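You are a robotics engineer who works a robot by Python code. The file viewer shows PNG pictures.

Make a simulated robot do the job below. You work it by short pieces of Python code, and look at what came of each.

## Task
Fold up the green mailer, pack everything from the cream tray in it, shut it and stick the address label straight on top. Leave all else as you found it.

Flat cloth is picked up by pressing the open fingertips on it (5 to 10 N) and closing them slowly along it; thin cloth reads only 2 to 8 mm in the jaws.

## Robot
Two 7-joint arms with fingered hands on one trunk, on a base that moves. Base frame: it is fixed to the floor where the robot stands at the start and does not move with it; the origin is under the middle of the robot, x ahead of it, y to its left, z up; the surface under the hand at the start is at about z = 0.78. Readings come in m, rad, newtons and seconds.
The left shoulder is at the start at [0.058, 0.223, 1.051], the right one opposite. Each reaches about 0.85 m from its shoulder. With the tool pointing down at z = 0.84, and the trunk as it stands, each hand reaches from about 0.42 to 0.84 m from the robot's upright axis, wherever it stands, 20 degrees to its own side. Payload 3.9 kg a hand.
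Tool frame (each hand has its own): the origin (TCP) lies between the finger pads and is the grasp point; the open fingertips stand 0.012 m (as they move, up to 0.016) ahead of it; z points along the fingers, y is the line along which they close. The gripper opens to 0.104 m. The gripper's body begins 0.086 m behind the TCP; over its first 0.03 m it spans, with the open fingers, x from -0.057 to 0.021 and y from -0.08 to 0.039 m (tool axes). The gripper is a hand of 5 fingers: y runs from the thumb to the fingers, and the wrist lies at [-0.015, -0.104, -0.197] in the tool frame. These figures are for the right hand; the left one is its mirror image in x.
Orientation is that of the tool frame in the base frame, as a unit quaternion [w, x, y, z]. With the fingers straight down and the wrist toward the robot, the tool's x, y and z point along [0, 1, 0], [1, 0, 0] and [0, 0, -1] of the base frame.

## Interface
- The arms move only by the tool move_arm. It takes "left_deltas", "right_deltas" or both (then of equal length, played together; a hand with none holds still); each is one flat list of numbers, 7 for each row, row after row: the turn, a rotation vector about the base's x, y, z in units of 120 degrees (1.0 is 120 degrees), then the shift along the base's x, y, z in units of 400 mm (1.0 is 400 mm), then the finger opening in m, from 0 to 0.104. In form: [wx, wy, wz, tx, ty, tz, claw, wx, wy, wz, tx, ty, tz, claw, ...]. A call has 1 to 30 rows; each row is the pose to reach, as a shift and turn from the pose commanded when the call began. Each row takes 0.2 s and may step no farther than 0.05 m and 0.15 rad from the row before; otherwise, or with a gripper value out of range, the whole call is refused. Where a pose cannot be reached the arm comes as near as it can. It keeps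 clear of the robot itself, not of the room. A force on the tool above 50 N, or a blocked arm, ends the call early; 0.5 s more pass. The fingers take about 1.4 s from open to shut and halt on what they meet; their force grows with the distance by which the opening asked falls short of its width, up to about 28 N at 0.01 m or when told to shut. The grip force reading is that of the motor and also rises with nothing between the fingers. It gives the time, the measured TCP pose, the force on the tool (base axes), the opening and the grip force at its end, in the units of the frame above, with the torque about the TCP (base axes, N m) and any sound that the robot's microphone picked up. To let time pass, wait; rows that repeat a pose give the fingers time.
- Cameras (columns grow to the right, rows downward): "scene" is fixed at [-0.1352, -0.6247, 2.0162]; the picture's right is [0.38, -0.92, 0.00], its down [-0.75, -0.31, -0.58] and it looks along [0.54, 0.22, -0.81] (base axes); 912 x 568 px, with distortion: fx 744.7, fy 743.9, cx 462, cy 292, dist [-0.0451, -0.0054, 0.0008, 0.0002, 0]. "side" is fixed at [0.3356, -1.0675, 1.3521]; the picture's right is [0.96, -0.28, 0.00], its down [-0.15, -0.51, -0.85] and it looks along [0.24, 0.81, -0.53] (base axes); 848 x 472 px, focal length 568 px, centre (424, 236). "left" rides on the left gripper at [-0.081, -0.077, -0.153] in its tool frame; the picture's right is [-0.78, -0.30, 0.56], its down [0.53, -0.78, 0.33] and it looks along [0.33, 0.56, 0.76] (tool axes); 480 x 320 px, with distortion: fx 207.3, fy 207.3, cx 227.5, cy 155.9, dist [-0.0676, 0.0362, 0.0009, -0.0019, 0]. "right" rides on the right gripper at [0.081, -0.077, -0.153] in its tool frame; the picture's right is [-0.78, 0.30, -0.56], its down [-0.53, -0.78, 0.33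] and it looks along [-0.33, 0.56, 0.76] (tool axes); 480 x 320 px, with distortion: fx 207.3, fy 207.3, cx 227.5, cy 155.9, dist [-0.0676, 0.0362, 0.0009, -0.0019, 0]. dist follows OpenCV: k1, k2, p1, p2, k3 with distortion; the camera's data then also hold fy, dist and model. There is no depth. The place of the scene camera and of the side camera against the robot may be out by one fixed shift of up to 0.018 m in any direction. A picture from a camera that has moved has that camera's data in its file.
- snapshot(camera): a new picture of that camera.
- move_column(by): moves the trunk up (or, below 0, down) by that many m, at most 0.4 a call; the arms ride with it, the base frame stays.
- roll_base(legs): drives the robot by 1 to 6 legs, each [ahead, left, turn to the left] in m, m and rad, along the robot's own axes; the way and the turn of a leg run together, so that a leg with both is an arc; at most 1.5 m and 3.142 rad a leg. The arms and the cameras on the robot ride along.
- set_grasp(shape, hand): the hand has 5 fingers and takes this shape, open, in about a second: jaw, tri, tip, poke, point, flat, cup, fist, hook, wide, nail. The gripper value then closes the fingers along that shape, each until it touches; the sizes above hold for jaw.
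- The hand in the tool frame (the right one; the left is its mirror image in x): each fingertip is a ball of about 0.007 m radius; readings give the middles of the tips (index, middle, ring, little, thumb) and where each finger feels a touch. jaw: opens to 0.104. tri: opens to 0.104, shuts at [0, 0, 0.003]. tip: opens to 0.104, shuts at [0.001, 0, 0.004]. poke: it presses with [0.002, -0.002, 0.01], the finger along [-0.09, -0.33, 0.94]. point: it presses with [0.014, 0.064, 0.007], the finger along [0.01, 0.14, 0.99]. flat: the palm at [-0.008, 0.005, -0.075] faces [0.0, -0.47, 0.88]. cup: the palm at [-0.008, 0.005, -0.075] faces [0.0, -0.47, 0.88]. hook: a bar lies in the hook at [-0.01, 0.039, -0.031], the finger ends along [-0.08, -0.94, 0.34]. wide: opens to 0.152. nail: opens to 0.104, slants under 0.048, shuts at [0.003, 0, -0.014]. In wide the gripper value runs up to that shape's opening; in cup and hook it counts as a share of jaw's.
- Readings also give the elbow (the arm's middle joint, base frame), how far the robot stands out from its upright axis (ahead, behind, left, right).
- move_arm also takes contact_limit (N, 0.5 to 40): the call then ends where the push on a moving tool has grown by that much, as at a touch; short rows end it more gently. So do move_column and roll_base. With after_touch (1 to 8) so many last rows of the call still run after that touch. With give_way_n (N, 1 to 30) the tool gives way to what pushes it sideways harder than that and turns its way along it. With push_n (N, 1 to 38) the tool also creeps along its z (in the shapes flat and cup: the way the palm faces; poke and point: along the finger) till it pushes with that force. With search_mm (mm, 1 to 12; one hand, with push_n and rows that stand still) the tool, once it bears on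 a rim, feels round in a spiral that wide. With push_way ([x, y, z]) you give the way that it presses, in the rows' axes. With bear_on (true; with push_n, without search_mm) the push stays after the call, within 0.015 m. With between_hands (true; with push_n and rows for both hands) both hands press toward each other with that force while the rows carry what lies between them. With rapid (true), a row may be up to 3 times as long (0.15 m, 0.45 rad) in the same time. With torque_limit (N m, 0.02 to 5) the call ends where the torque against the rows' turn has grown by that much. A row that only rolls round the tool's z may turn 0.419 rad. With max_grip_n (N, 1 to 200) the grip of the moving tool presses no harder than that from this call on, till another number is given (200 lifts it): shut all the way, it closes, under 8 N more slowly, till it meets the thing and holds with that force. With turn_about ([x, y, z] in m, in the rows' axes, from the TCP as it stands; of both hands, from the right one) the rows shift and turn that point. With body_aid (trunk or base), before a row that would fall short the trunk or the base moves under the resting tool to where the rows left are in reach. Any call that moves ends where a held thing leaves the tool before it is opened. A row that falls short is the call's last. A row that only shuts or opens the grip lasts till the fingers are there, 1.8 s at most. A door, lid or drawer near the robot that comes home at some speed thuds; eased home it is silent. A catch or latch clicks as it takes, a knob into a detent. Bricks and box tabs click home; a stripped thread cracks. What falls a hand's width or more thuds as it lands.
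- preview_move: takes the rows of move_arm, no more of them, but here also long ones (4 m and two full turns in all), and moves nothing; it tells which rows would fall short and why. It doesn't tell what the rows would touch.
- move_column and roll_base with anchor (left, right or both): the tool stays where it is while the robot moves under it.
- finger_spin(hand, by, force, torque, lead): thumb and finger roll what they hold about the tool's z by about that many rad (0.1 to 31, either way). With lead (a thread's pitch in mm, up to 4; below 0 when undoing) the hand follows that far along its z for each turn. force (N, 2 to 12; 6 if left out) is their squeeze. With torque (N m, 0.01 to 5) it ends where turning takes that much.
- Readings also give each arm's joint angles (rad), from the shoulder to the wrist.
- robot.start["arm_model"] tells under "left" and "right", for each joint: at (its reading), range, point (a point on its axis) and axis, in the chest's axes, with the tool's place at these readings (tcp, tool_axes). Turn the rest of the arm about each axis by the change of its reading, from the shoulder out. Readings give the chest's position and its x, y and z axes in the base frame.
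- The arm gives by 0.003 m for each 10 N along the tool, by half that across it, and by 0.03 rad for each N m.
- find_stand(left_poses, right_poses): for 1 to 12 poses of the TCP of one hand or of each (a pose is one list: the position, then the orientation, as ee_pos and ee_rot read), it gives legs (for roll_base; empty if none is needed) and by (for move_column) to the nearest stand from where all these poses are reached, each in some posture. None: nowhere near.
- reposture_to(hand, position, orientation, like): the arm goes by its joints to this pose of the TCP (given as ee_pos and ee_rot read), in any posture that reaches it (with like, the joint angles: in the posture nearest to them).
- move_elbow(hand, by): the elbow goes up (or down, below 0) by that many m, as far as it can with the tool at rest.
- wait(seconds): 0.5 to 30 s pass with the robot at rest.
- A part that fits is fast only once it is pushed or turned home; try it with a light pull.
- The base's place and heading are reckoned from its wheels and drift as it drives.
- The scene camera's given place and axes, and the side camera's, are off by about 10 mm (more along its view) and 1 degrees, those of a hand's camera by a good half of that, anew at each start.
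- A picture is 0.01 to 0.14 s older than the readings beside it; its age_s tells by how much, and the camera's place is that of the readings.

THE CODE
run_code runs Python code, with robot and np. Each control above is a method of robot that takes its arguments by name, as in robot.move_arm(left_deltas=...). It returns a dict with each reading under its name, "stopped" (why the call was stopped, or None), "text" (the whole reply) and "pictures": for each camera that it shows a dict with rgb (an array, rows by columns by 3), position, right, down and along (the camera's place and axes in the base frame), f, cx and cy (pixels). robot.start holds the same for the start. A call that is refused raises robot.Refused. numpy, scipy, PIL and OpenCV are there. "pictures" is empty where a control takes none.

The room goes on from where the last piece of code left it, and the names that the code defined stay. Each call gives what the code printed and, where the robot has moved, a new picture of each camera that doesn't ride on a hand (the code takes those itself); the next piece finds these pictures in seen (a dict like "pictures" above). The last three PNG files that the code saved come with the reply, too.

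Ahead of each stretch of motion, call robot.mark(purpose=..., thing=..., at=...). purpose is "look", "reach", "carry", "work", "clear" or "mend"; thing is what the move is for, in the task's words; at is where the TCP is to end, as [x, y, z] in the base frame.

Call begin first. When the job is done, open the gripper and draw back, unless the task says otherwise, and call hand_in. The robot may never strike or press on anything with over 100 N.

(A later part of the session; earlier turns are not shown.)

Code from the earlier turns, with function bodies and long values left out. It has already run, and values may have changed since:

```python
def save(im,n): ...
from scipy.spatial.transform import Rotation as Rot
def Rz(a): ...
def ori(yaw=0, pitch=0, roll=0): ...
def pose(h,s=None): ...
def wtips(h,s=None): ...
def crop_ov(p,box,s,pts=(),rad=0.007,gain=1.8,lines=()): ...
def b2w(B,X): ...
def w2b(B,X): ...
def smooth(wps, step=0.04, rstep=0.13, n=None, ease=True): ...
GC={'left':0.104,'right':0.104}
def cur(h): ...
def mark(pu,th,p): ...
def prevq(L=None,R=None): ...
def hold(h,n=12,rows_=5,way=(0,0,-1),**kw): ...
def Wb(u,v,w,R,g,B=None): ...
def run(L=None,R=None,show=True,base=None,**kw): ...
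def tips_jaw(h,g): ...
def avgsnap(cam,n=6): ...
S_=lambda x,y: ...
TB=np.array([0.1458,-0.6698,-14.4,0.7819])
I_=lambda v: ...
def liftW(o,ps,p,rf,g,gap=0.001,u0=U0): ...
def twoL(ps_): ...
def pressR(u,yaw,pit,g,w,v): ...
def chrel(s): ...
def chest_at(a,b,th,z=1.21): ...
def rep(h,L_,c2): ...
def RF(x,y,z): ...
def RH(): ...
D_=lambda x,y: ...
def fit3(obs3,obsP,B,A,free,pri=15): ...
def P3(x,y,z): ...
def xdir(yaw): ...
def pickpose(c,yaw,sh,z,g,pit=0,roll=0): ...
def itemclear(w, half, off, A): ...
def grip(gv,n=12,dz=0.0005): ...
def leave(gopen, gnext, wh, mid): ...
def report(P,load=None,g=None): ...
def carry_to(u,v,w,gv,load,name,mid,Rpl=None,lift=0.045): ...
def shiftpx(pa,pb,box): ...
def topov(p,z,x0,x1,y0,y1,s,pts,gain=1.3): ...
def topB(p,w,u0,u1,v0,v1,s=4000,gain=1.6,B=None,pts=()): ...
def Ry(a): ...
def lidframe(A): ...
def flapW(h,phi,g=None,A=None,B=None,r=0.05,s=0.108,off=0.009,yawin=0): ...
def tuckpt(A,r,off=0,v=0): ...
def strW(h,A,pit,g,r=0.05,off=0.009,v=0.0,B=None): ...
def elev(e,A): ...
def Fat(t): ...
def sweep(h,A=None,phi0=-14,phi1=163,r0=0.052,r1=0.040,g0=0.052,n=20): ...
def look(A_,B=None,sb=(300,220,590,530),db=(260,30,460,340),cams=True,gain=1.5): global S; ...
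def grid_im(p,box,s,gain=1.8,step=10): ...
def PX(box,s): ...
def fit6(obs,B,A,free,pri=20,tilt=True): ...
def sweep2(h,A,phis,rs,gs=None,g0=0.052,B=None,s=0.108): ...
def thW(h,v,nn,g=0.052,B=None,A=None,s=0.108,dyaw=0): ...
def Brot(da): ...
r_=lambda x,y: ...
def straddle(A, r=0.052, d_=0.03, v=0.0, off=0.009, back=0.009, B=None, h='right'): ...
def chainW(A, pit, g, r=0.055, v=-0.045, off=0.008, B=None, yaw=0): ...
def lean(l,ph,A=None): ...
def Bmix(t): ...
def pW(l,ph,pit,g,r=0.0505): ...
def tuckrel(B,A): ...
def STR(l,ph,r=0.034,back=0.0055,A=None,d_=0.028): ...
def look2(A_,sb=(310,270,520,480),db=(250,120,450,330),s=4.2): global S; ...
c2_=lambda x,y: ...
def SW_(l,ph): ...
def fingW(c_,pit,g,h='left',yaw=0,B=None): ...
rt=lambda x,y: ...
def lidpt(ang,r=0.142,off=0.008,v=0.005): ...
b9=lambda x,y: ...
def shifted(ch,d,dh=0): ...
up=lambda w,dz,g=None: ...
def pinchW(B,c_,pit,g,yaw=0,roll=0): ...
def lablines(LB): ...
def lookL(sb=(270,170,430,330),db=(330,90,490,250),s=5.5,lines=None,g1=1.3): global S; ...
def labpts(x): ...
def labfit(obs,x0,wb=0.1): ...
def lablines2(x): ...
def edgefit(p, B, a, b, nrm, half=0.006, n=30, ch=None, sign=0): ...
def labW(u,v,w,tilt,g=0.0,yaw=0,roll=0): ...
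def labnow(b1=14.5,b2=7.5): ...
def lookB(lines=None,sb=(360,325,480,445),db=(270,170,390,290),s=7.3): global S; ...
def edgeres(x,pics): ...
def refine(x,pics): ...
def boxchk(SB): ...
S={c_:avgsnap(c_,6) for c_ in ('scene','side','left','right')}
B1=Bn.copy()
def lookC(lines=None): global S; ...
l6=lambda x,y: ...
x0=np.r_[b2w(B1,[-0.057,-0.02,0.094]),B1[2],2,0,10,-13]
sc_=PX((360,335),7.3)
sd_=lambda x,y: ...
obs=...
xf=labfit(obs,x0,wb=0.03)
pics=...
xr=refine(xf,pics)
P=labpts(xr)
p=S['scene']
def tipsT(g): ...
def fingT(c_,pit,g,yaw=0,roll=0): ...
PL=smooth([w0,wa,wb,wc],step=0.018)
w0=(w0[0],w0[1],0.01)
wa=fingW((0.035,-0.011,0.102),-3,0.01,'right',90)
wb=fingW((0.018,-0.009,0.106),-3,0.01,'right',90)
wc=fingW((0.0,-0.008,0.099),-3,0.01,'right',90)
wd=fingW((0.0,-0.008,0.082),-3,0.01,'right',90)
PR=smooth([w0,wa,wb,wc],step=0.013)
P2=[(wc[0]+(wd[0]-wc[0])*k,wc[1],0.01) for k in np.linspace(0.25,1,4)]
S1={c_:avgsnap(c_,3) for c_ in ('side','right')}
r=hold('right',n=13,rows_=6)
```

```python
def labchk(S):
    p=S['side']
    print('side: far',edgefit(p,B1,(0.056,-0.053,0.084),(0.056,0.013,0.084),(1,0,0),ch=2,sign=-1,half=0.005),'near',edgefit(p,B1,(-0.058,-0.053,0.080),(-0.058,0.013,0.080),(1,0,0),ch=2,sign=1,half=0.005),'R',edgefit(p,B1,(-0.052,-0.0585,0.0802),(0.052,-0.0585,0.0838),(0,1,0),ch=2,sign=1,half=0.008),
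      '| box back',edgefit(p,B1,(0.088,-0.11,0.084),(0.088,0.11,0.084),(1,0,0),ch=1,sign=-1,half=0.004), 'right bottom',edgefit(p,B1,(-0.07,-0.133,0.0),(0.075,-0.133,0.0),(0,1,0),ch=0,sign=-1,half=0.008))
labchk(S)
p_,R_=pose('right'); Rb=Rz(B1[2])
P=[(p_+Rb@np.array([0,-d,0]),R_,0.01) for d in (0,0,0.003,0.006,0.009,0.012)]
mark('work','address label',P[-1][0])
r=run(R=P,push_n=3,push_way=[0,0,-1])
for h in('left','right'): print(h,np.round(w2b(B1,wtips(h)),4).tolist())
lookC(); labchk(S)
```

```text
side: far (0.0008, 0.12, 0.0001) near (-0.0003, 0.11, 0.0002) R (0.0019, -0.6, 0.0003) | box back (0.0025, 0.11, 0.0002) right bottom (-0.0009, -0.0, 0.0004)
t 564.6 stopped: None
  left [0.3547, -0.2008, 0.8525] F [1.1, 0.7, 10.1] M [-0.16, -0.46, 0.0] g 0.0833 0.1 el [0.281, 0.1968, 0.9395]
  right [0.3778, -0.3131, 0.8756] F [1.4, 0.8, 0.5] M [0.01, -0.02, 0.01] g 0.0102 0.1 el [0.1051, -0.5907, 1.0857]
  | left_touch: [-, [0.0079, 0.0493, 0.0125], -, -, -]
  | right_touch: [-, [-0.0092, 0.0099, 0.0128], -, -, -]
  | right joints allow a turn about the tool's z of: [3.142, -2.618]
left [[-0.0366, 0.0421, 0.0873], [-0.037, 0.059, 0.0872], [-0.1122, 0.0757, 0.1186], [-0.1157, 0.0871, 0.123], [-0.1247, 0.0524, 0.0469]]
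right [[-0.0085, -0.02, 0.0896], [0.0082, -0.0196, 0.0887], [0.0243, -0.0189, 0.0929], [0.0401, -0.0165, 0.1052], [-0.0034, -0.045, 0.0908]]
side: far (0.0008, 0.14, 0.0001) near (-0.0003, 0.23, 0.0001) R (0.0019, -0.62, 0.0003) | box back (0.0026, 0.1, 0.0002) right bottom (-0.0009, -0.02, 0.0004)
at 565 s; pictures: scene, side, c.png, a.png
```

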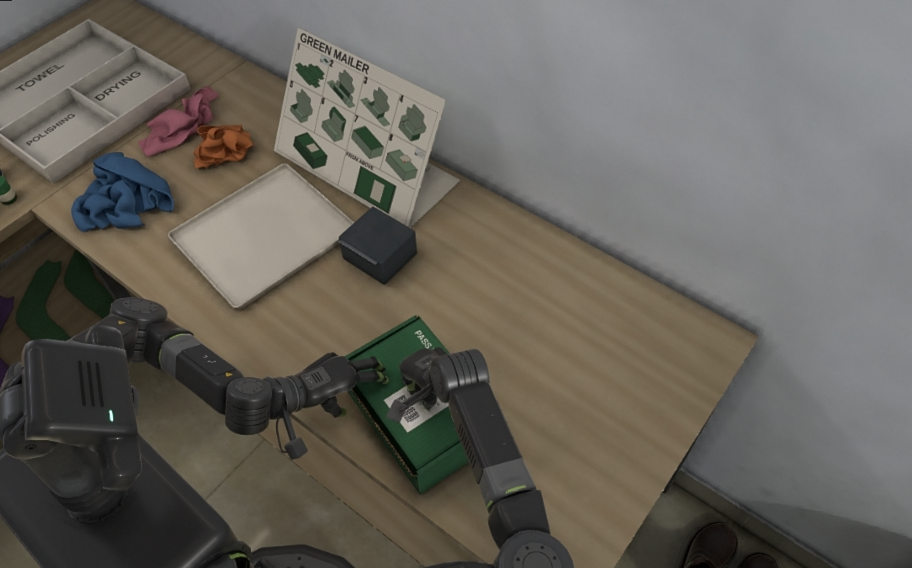

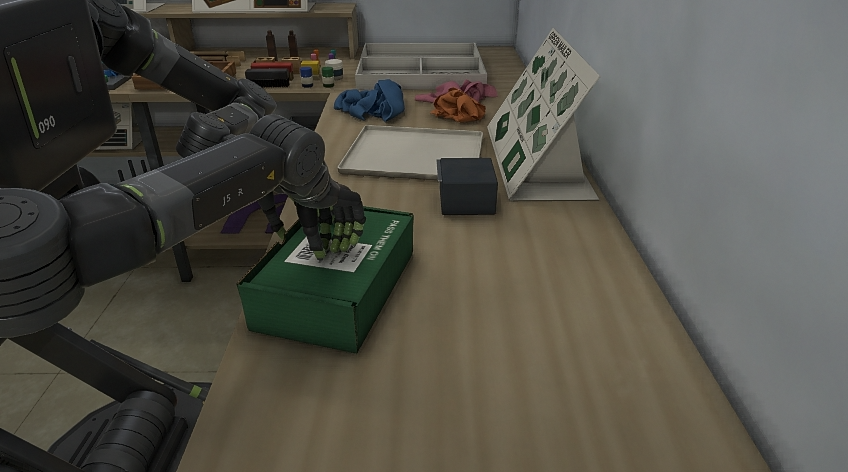

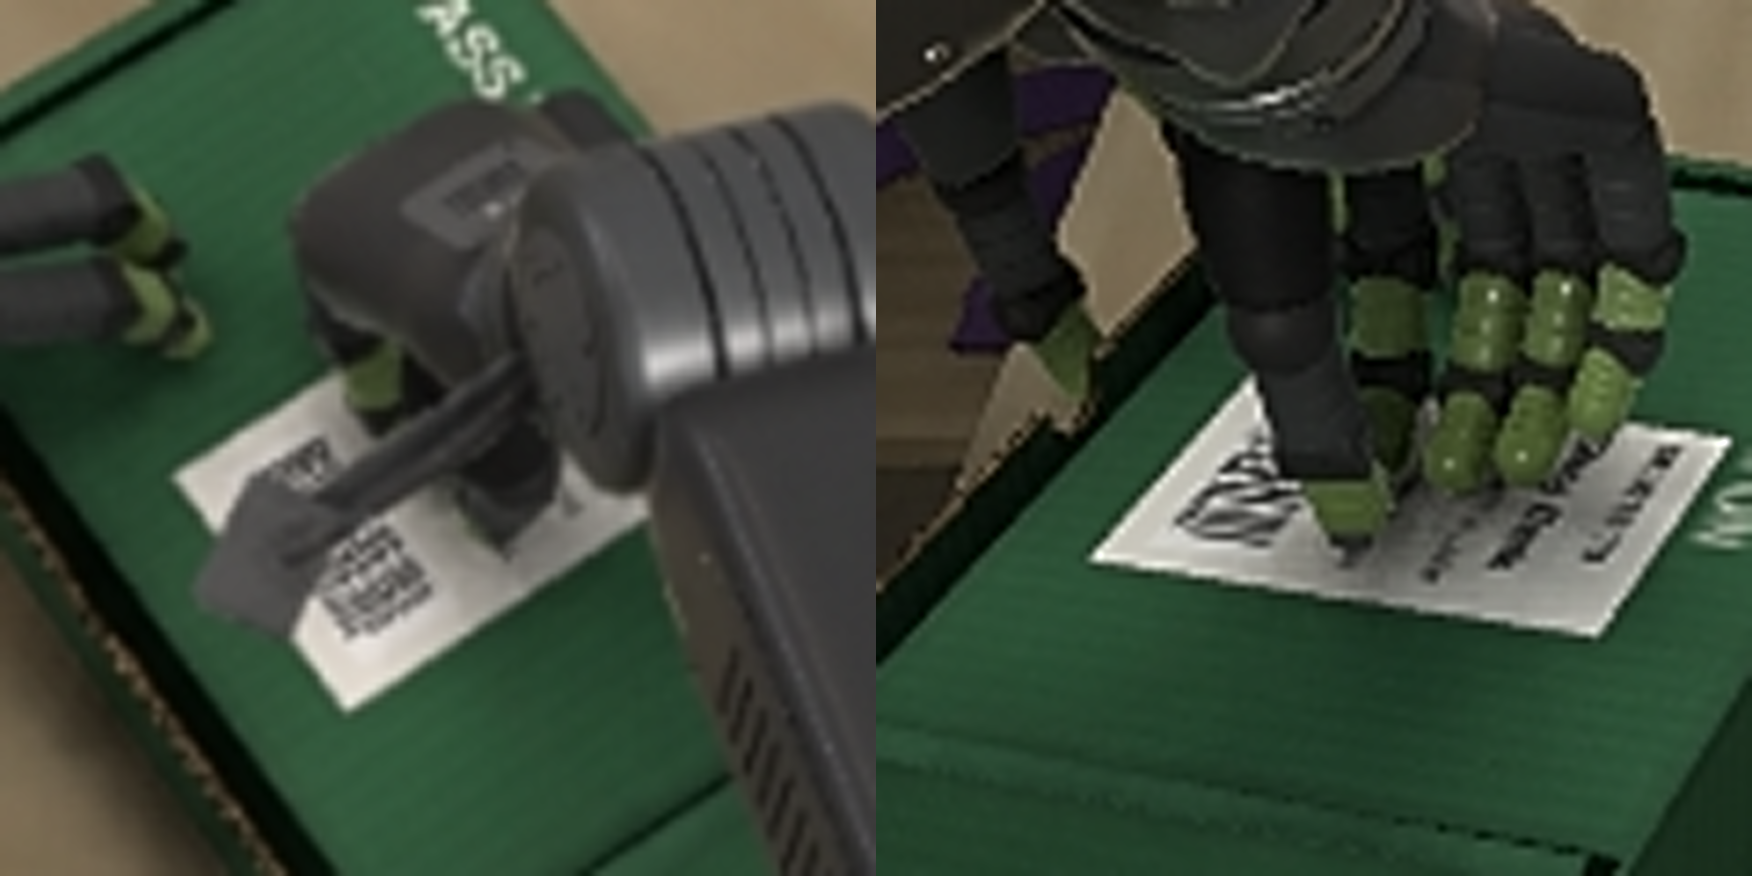

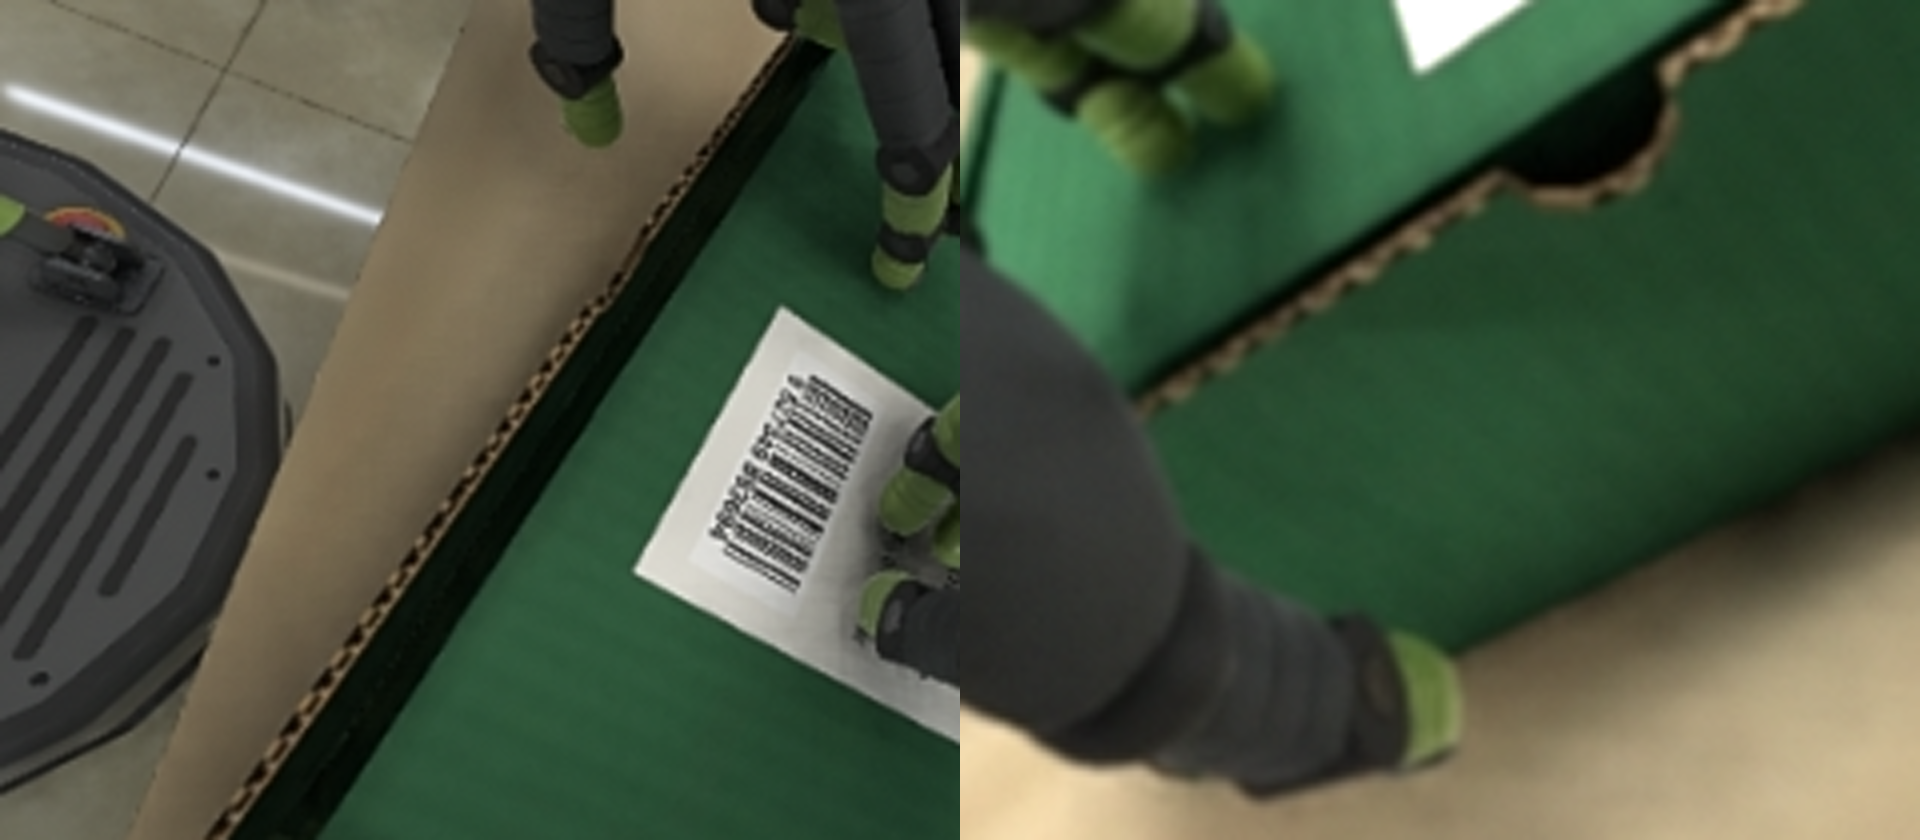

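```python
l0=cur('left'); r0=cur('right'); l0=(l0[0],l0[1],0.083); r0=(r0[0],r0[1],0.01)
PL=smooth([l0,(l0[0]+[0,0,0.035],l0[1],0.085),fingT((-0.05,0.10,0.18),26,0.095),fingT((-0.07,0.21,0.23),28,0.10,yaw=5)],step=0.028)
PR=smooth([r0,(r0[0]+[0,0,0.035],r0[1],0.014),fingW((-0.01,-0.09,0.185),8,0.06,'right',85),fingW((-0.04,-0.22,0.235),20,0.10,'right',72)],step=0.028)
n=max(len(PL),len(PR))
PL=smooth([l0,(l0[0]+[0,0,0.035],l0[1],0.085),fingT((-0.05,0.10,0.18),26,0.095),fingT((-0.07,0.21,0.23),28,0.10,yaw=5)],n=n)
print(len(PL),len(PR),prevq(L=PL,R=PR))
for a,b in zip(PL,PR): print(np.round(w2b(B1,a[0]+a[1]@tipsT(a[2])[2]),3),np.round(w2b(B1,b[0]+b[1]@tips_jaw('right',b[2])[4]),3))
mark('clear','green mailer',PR[-1][0])
r=run(L=PL,R=PR)
S={c_:avgsnap(c_,8) for c_ in ('scene','side','left','right')}
labchk(S)
p=S['scene']
print('scene label: far',edgefit(p,B1,(0.056,-0.053,0.084),(0.056,0.013,0.084),(1,0,0),ch=2,sign=-1,half=0.004),'near',edgefit(p,B1,(-0.058,-0.053,0.080),(-0.058,0.013,0.080),(1,0,0),ch=2,sign=1,half=0.005),'R',edgefit(p,B1,(-0.052,-0.0585,0.0802),(0.052,-0.0585,0.0838),(0,1,0),ch=2,sign=1),'L',edgefit(p,B1,(-0.052,0.0185,0.0802),(0.052,0.0185,0.0838),(0,1,0),ch=2,sign=-1)); boxchk(S)
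save(np.hstack([crop_ov(S['scene'],(320,300,520,505),4.4,gain=1.5),crop_ov(S['side'],(225,165,430,370),4.4,gain=1.5)]),'c.png')
save(topB(S['scene'],0.083,-0.11,0.11,-0.15,0.15,s=4000,gain=1.3),'a.png')
save(np.hstack([crop_ov(S['left'],(0,0,480,320),1.9,gain=1.3),crop_ov(S['right'],(0,0,480,320),1.9,gain=1.3)]),'s.png')
```

```text
11 11 left hand would fall short: row 6, 7, 8, 9, 10, 11 (row 6: joint 4 at its end (1 is at the shoulder); short by 0.017 m and 0.017 rad; the last pose is in reach with the trunk moved by 0.1 m; with body_aid the robot looks for a place from which the rows are in reach)
[-0.125  0.051  0.063] [-0.002 -0.046  0.114]
[-0.126  0.051  0.081] [-0.003 -0.051  0.134]
[-0.129  0.057  0.097] [-0.005 -0.073  0.149]
[-0.137  0.073  0.114] [-0.01  -0.11   0.163]
[-0.146  0.093  0.128] [-0.016 -0.151  0.173]
[-0.153  0.111  0.14 ] [-0.024 -0.185  0.181]
[-0.159  0.129  0.152] [-0.034 -0.217  0.188]
[-0.163  0.148  0.161] [-0.045 -0.247  0.193]
[-0.166  0.167  0.168] [-0.056 -0.276  0.196]
[-0.169  0.185  0.173] [-0.066 -0.301  0.197]
[-0.172  0.201  0.177] [-0.076 -0.322  0.197]
t 566.9 stopped: None
  left [0.3638, -0.1517, 0.9312] F [0.1, 0.2, -0.4] M [0.03, 0.0, -0.02] g 0.0952 0.1 el [0.2939, 0.2372, 0.9846]
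  right [0.3022, -0.4013, 0.9732] F [-0.1, 0.2, 0.3] M [0.01, -0.02, 0.01] g 0.0646 0.1 el [-0.0413, -0.6566, 1.1161]
  | left hand out of reach, approached as far as the arm can: row 6 (row 6: joint 4 at its end (1 is at the shoulder); short by 0.019 m and 0.017 rad)
  | left joints allow a turn about the tool's z of: [5.585, -0.524]
  | right joints allow a turn about the tool's z of: [2.793, -2.967]
side: far (0.0008, 0.14, 0.0001) near (-0.0003, 0.17, 0.0001) R (0.0021, -0.58, 0.0003) | box back (0.0025, 0.1, 0.0002) right bottom (-0.0009, 0.01, 0.0004)
scene label: far (0.0008, -1.38, 0.0019) near (0.0015, 0.18, 0.0001) R (0.0009, -0.32, 0.0011) L (0.0007, -0.15, 0.0002)
box back (0.001, 0.1, 0.0001) left (0.0002, 0.05, 0.0002) side back (0.0025, 0.11, 0.0002)
at 567 s; pictures: scene, side, c.png, a.png, s.png
```

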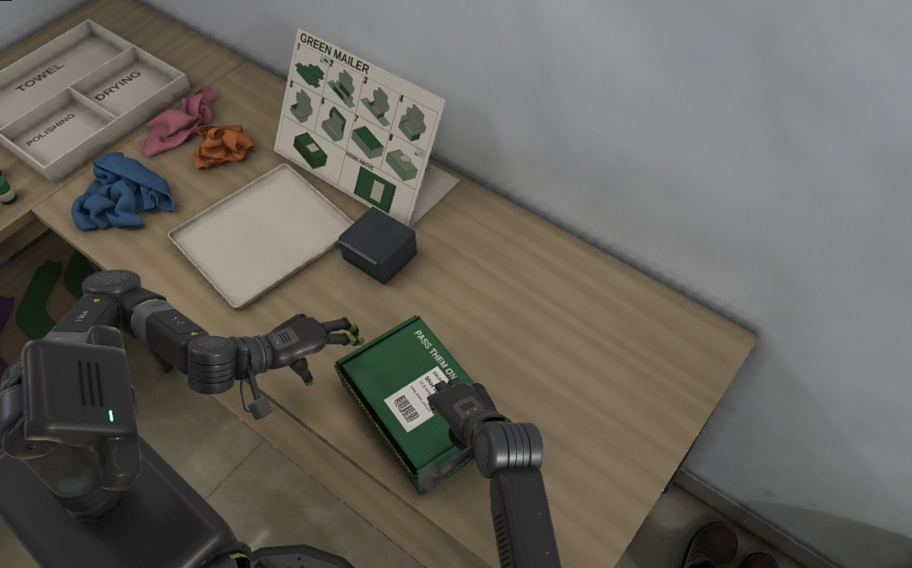

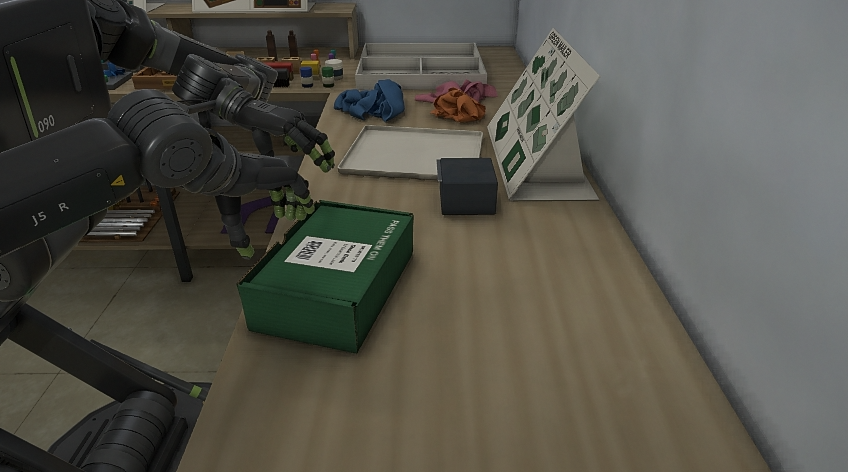

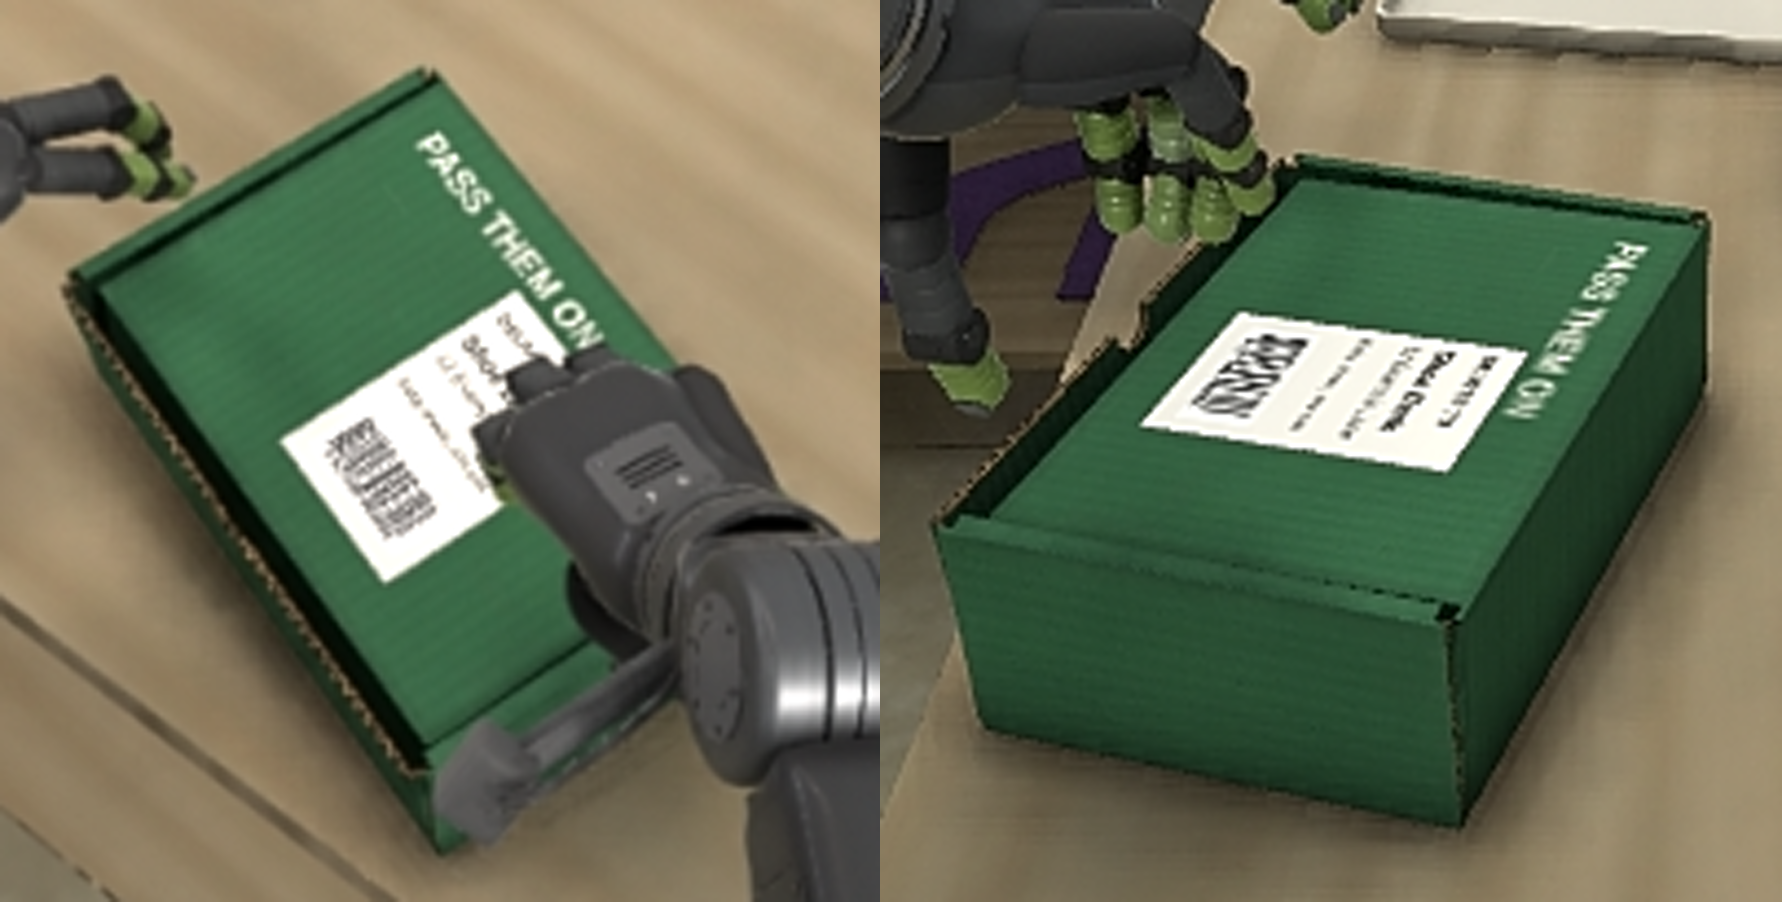

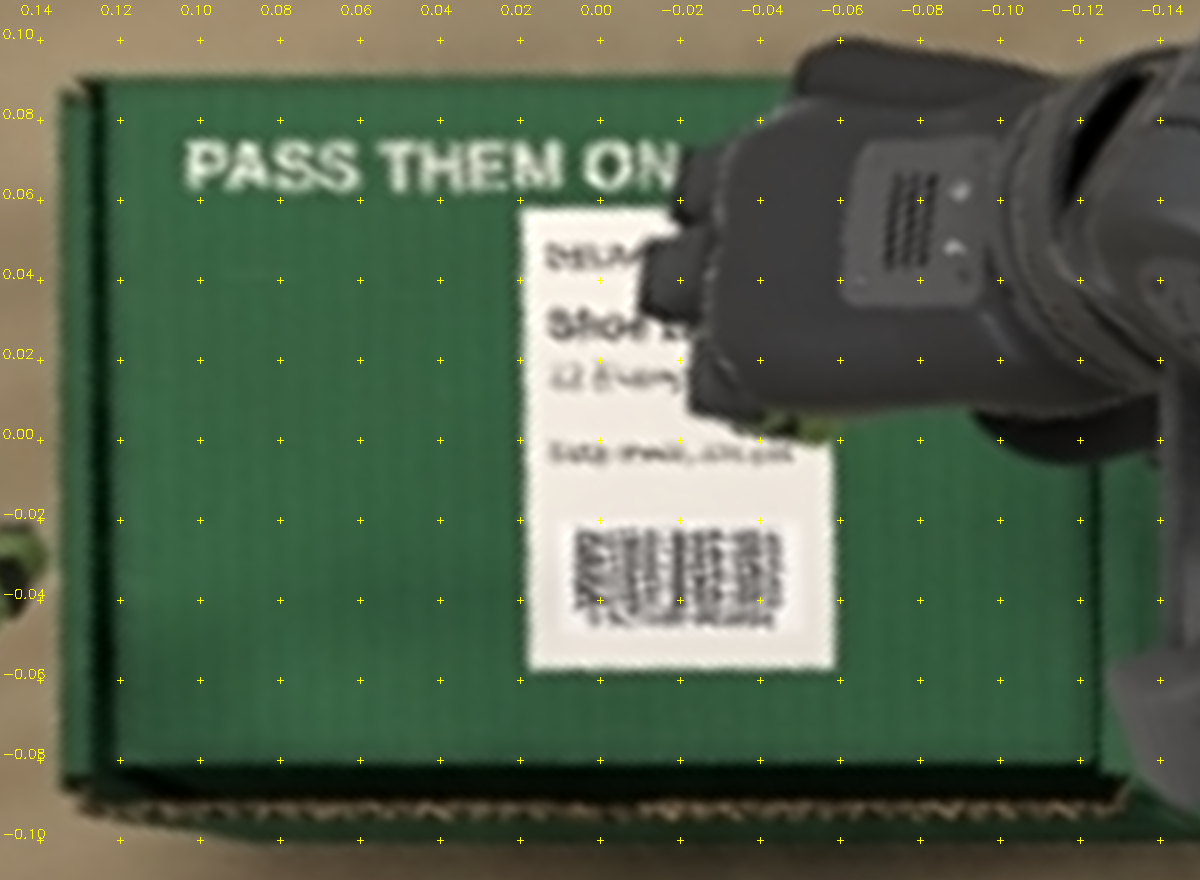

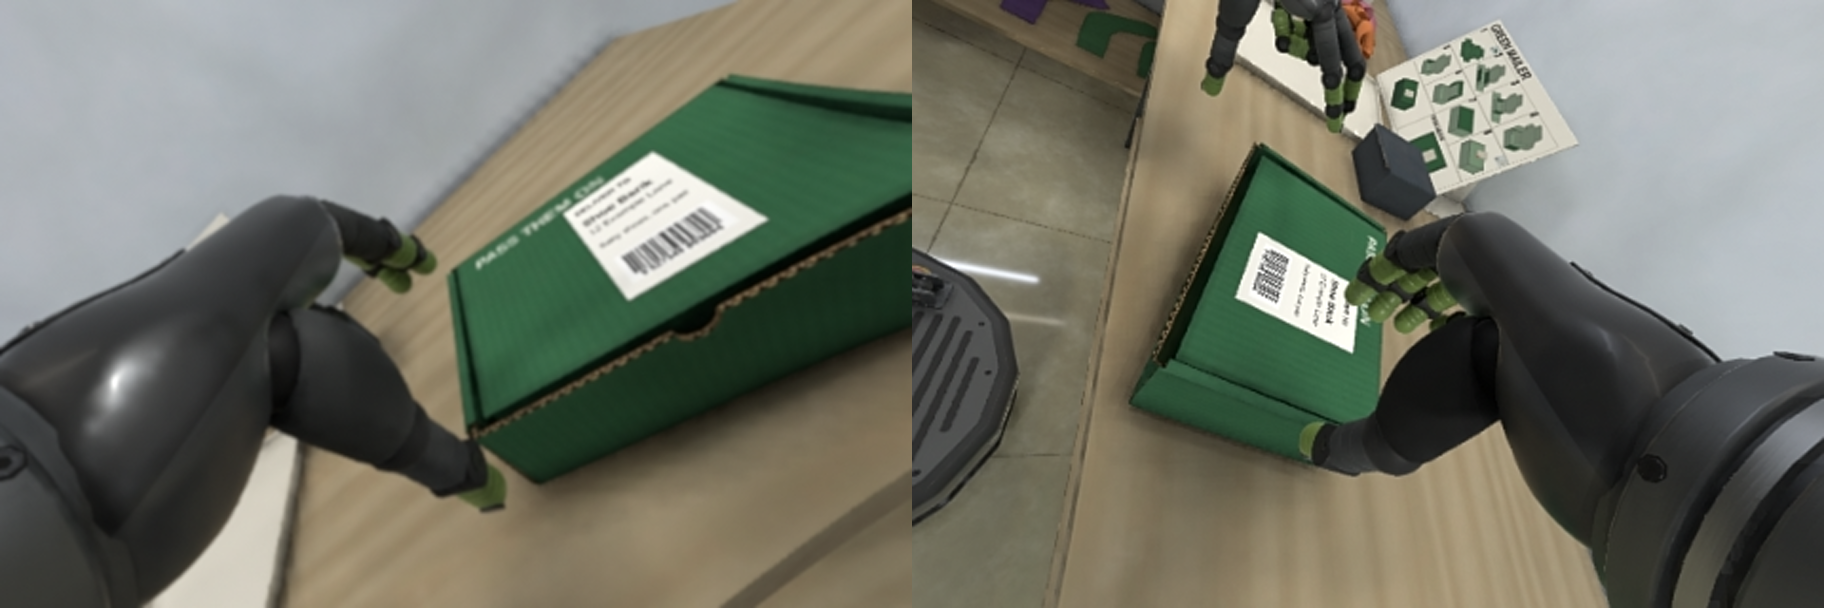

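```python
l0=cur('left'); r0=cur('right')
for tl in [fingT((0.0,0.27,0.22),40,0.104,yaw=14),fingT((0.03,0.28,0.22),45,0.104,yaw=18)]:
    tr=fingW((-0.02,-0.25,0.235),20,0.104,'right',75)
    PL=smooth([l0,tl],step=0.028); PR=smooth([r0,tr],step=0.028); n=max(len(PL),len(PR)); PL=smooth([l0,tl],n=n); PR=smooth([r0,tr],n=n)
    q=prevq(L=PL,R=PR); print(n,q,np.round(w2b(TB,tl[0]),3))
    if q.startswith('every row'):
        mark('clear','green mailer',PR[-1][0]); r=run(L=PL,R=PR); break
S={c_:avgsnap(c_,6) for c_ in ('scene','side')}
st=robot.start['pictures']
g=lambda im:np.clip(np.asarray(im,float)*1.4,0,255).astype(np.uint8)
save(np.hstack([g(st['scene']['rgb']),g(S['scene']['rgb'])]),'c.png')
save(np.hstack([g(st['side']['rgb']),g(S['side']['rgb'])]),'s.png')
save(topB(S['scene'],0.083,-0.11,0.11,-0.15,0.15,s=4000,gain=1.3),'a.png')
p=S['scene']
print('scene label: far',edgefit(p,B1,(0.056,-0.053,0.084),(0.056,0.013,0.084),(1,0,0),ch=2,sign=-1,half=0.004),'near',edgefit(p,B1,(-0.058,-0.053,0.080),(-0.058,0.013,0.080),(1,0,0),ch=2,sign=1,half=0.005),'R',edgefit(p,B1,(-0.052,-0.0585,0.0802),(0.052,-0.0585,0.0838),(0,1,0),ch=2,sign=1),'L',edgefit(p,B1,(-0.052,0.0185,0.0802),(0.052,0.0185,0.0838),(0,1,0),ch=2,sign=-1)); boxchk(S)
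```

```text
7 every row is in reach [0.182 0.693 0.185]
t 569.5 stopped: None
  left [0.4944, -0.0468, 0.9695] F [-0.4, -0.2, -0.2] M [-0.02, -0.02, 0.02] g 0.1002 0.0 el [0.242, 0.3277, 1.0375]
  right [0.2041, -0.5254, 0.9975] F [0.1, 0.0, 0.2] M [-0.03, 0.01, 0.04] g 0.0969 0.0 el [-0.2087, -0.6373, 1.1604]
  | left joints allow a turn about the tool's z of: [0.873, -1.745]
  | right joints allow a turn about the tool's z of: [0.698, -2.793]
scene label: far (0.0018, 0.09, 0.0001) near (0.0015, 0.19, 0.0001) R (0.001, -0.13, 0.0001) L (0.0007, -0.16, 0.0002)
box back (0.001, 0.1, 0.0001) left (0.0002, 0.01, 0.0002) side back (0.0025, 0.12, 0.0002)
at 579 s; pictures: scene, side, c.png, s.png, a.png
```

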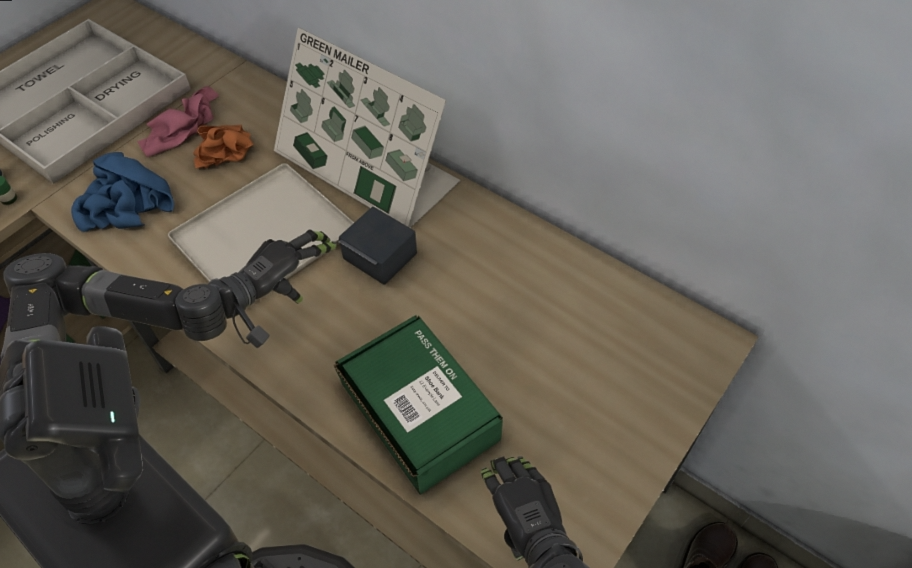

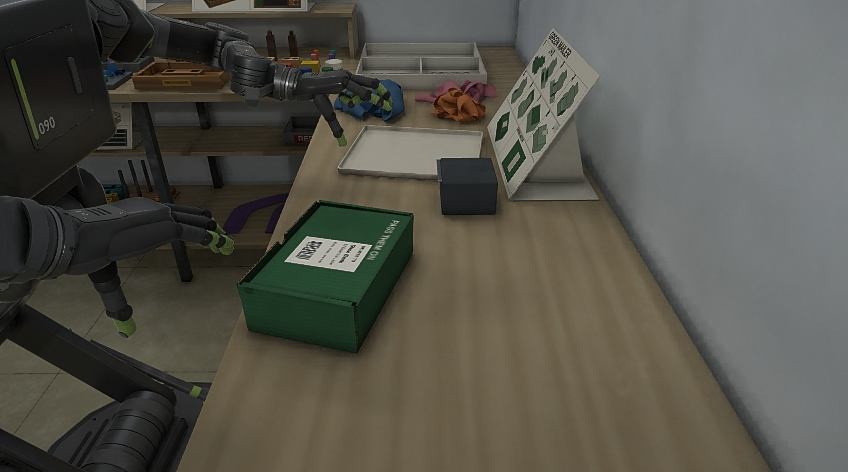

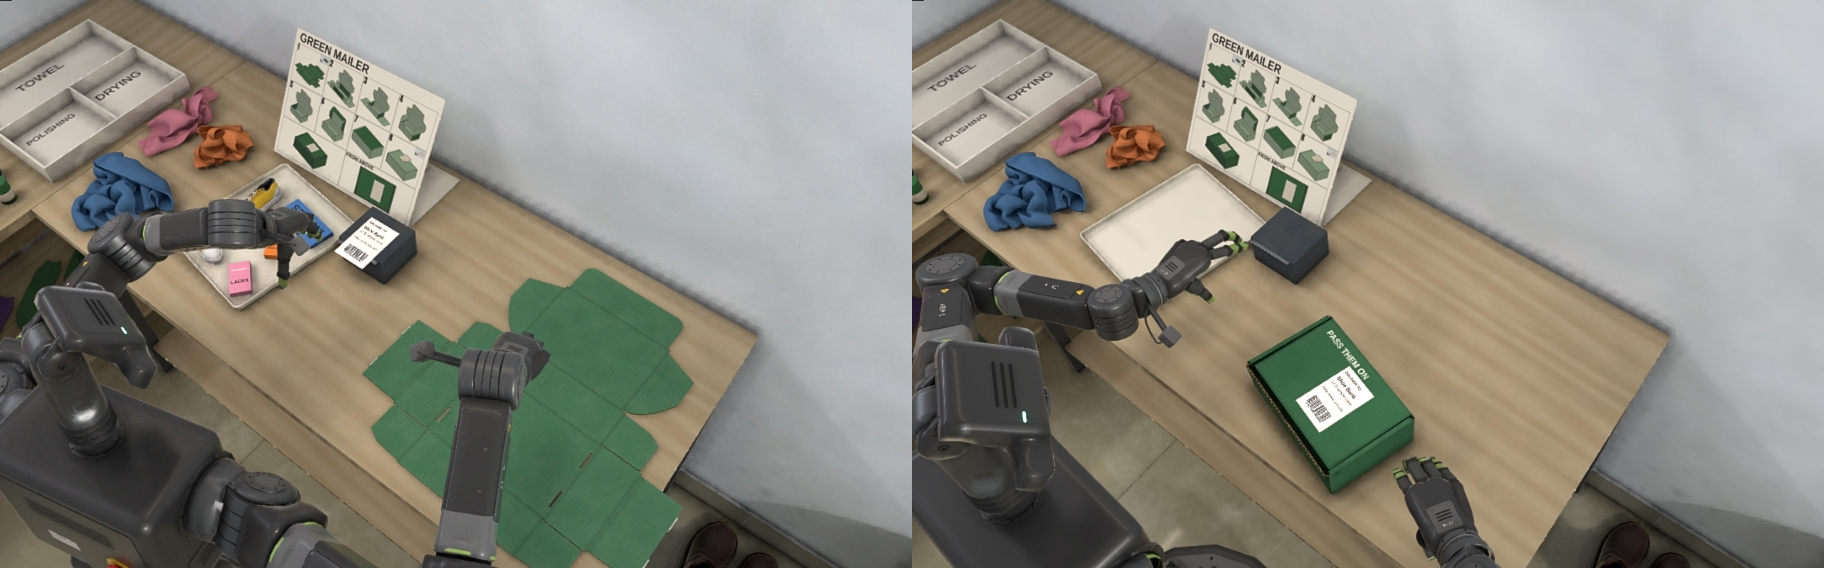

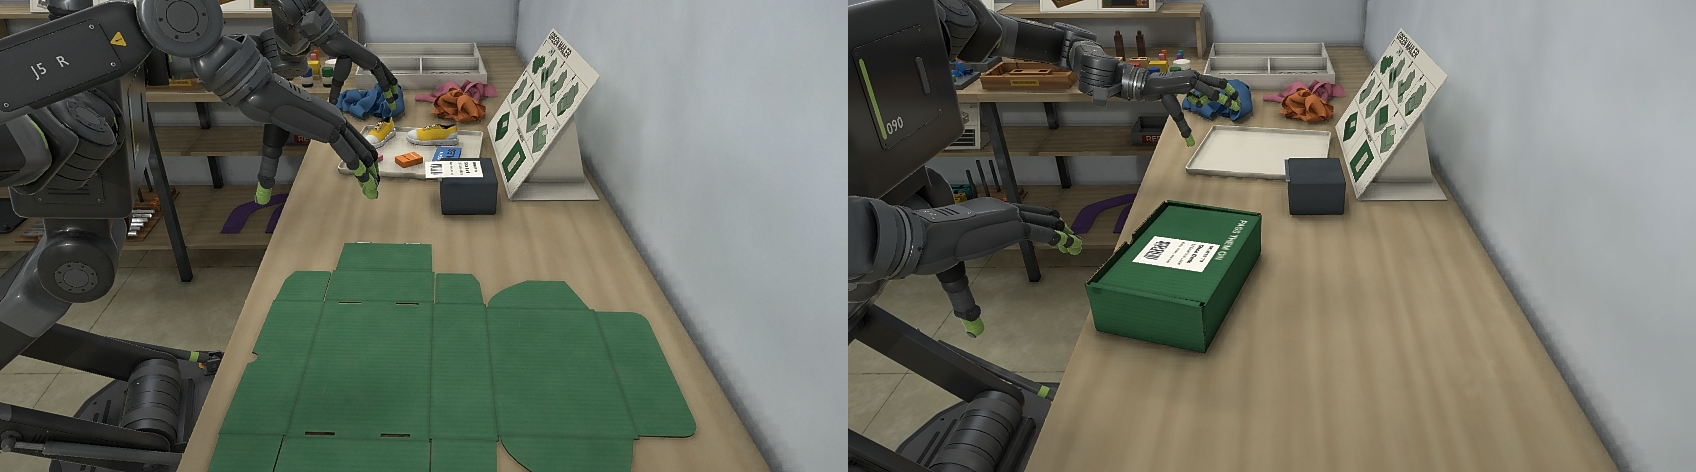

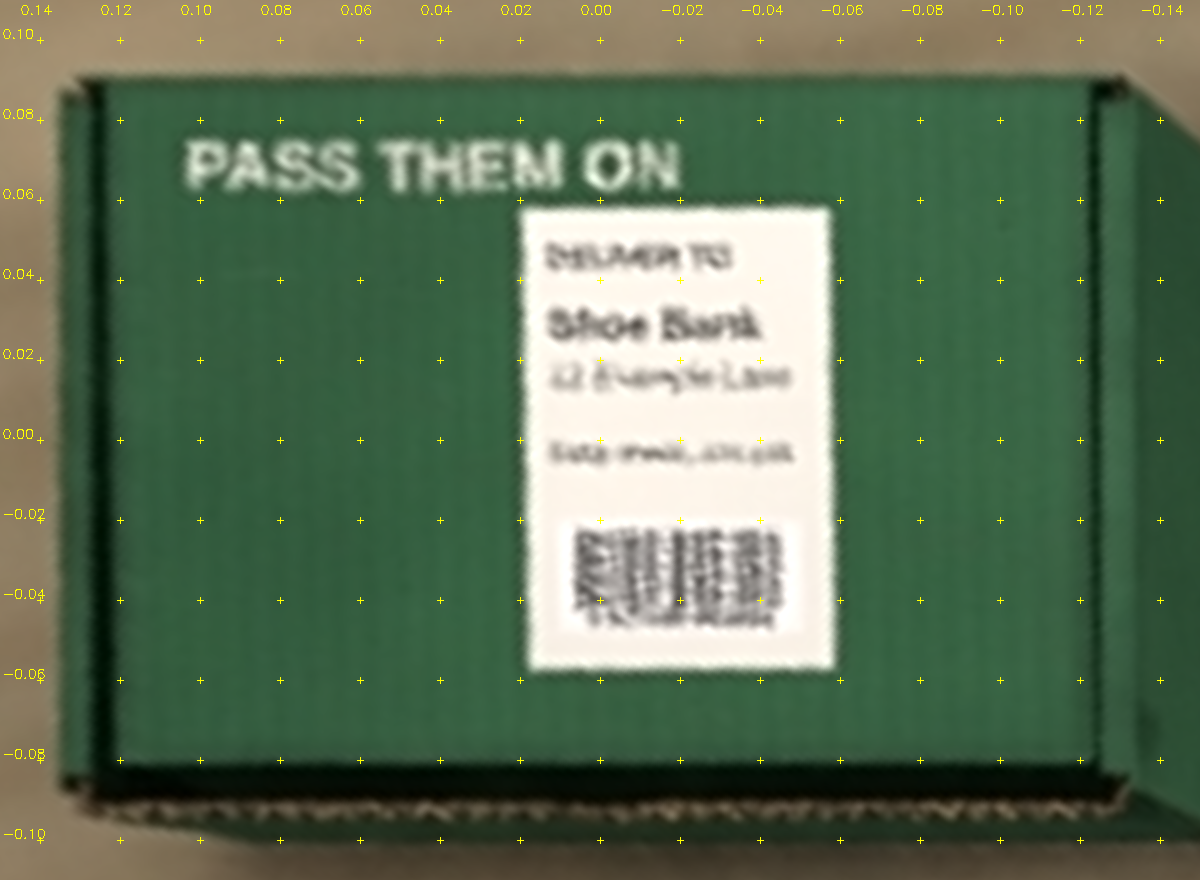

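Request:
hand_in()

```text
Handed in.
```

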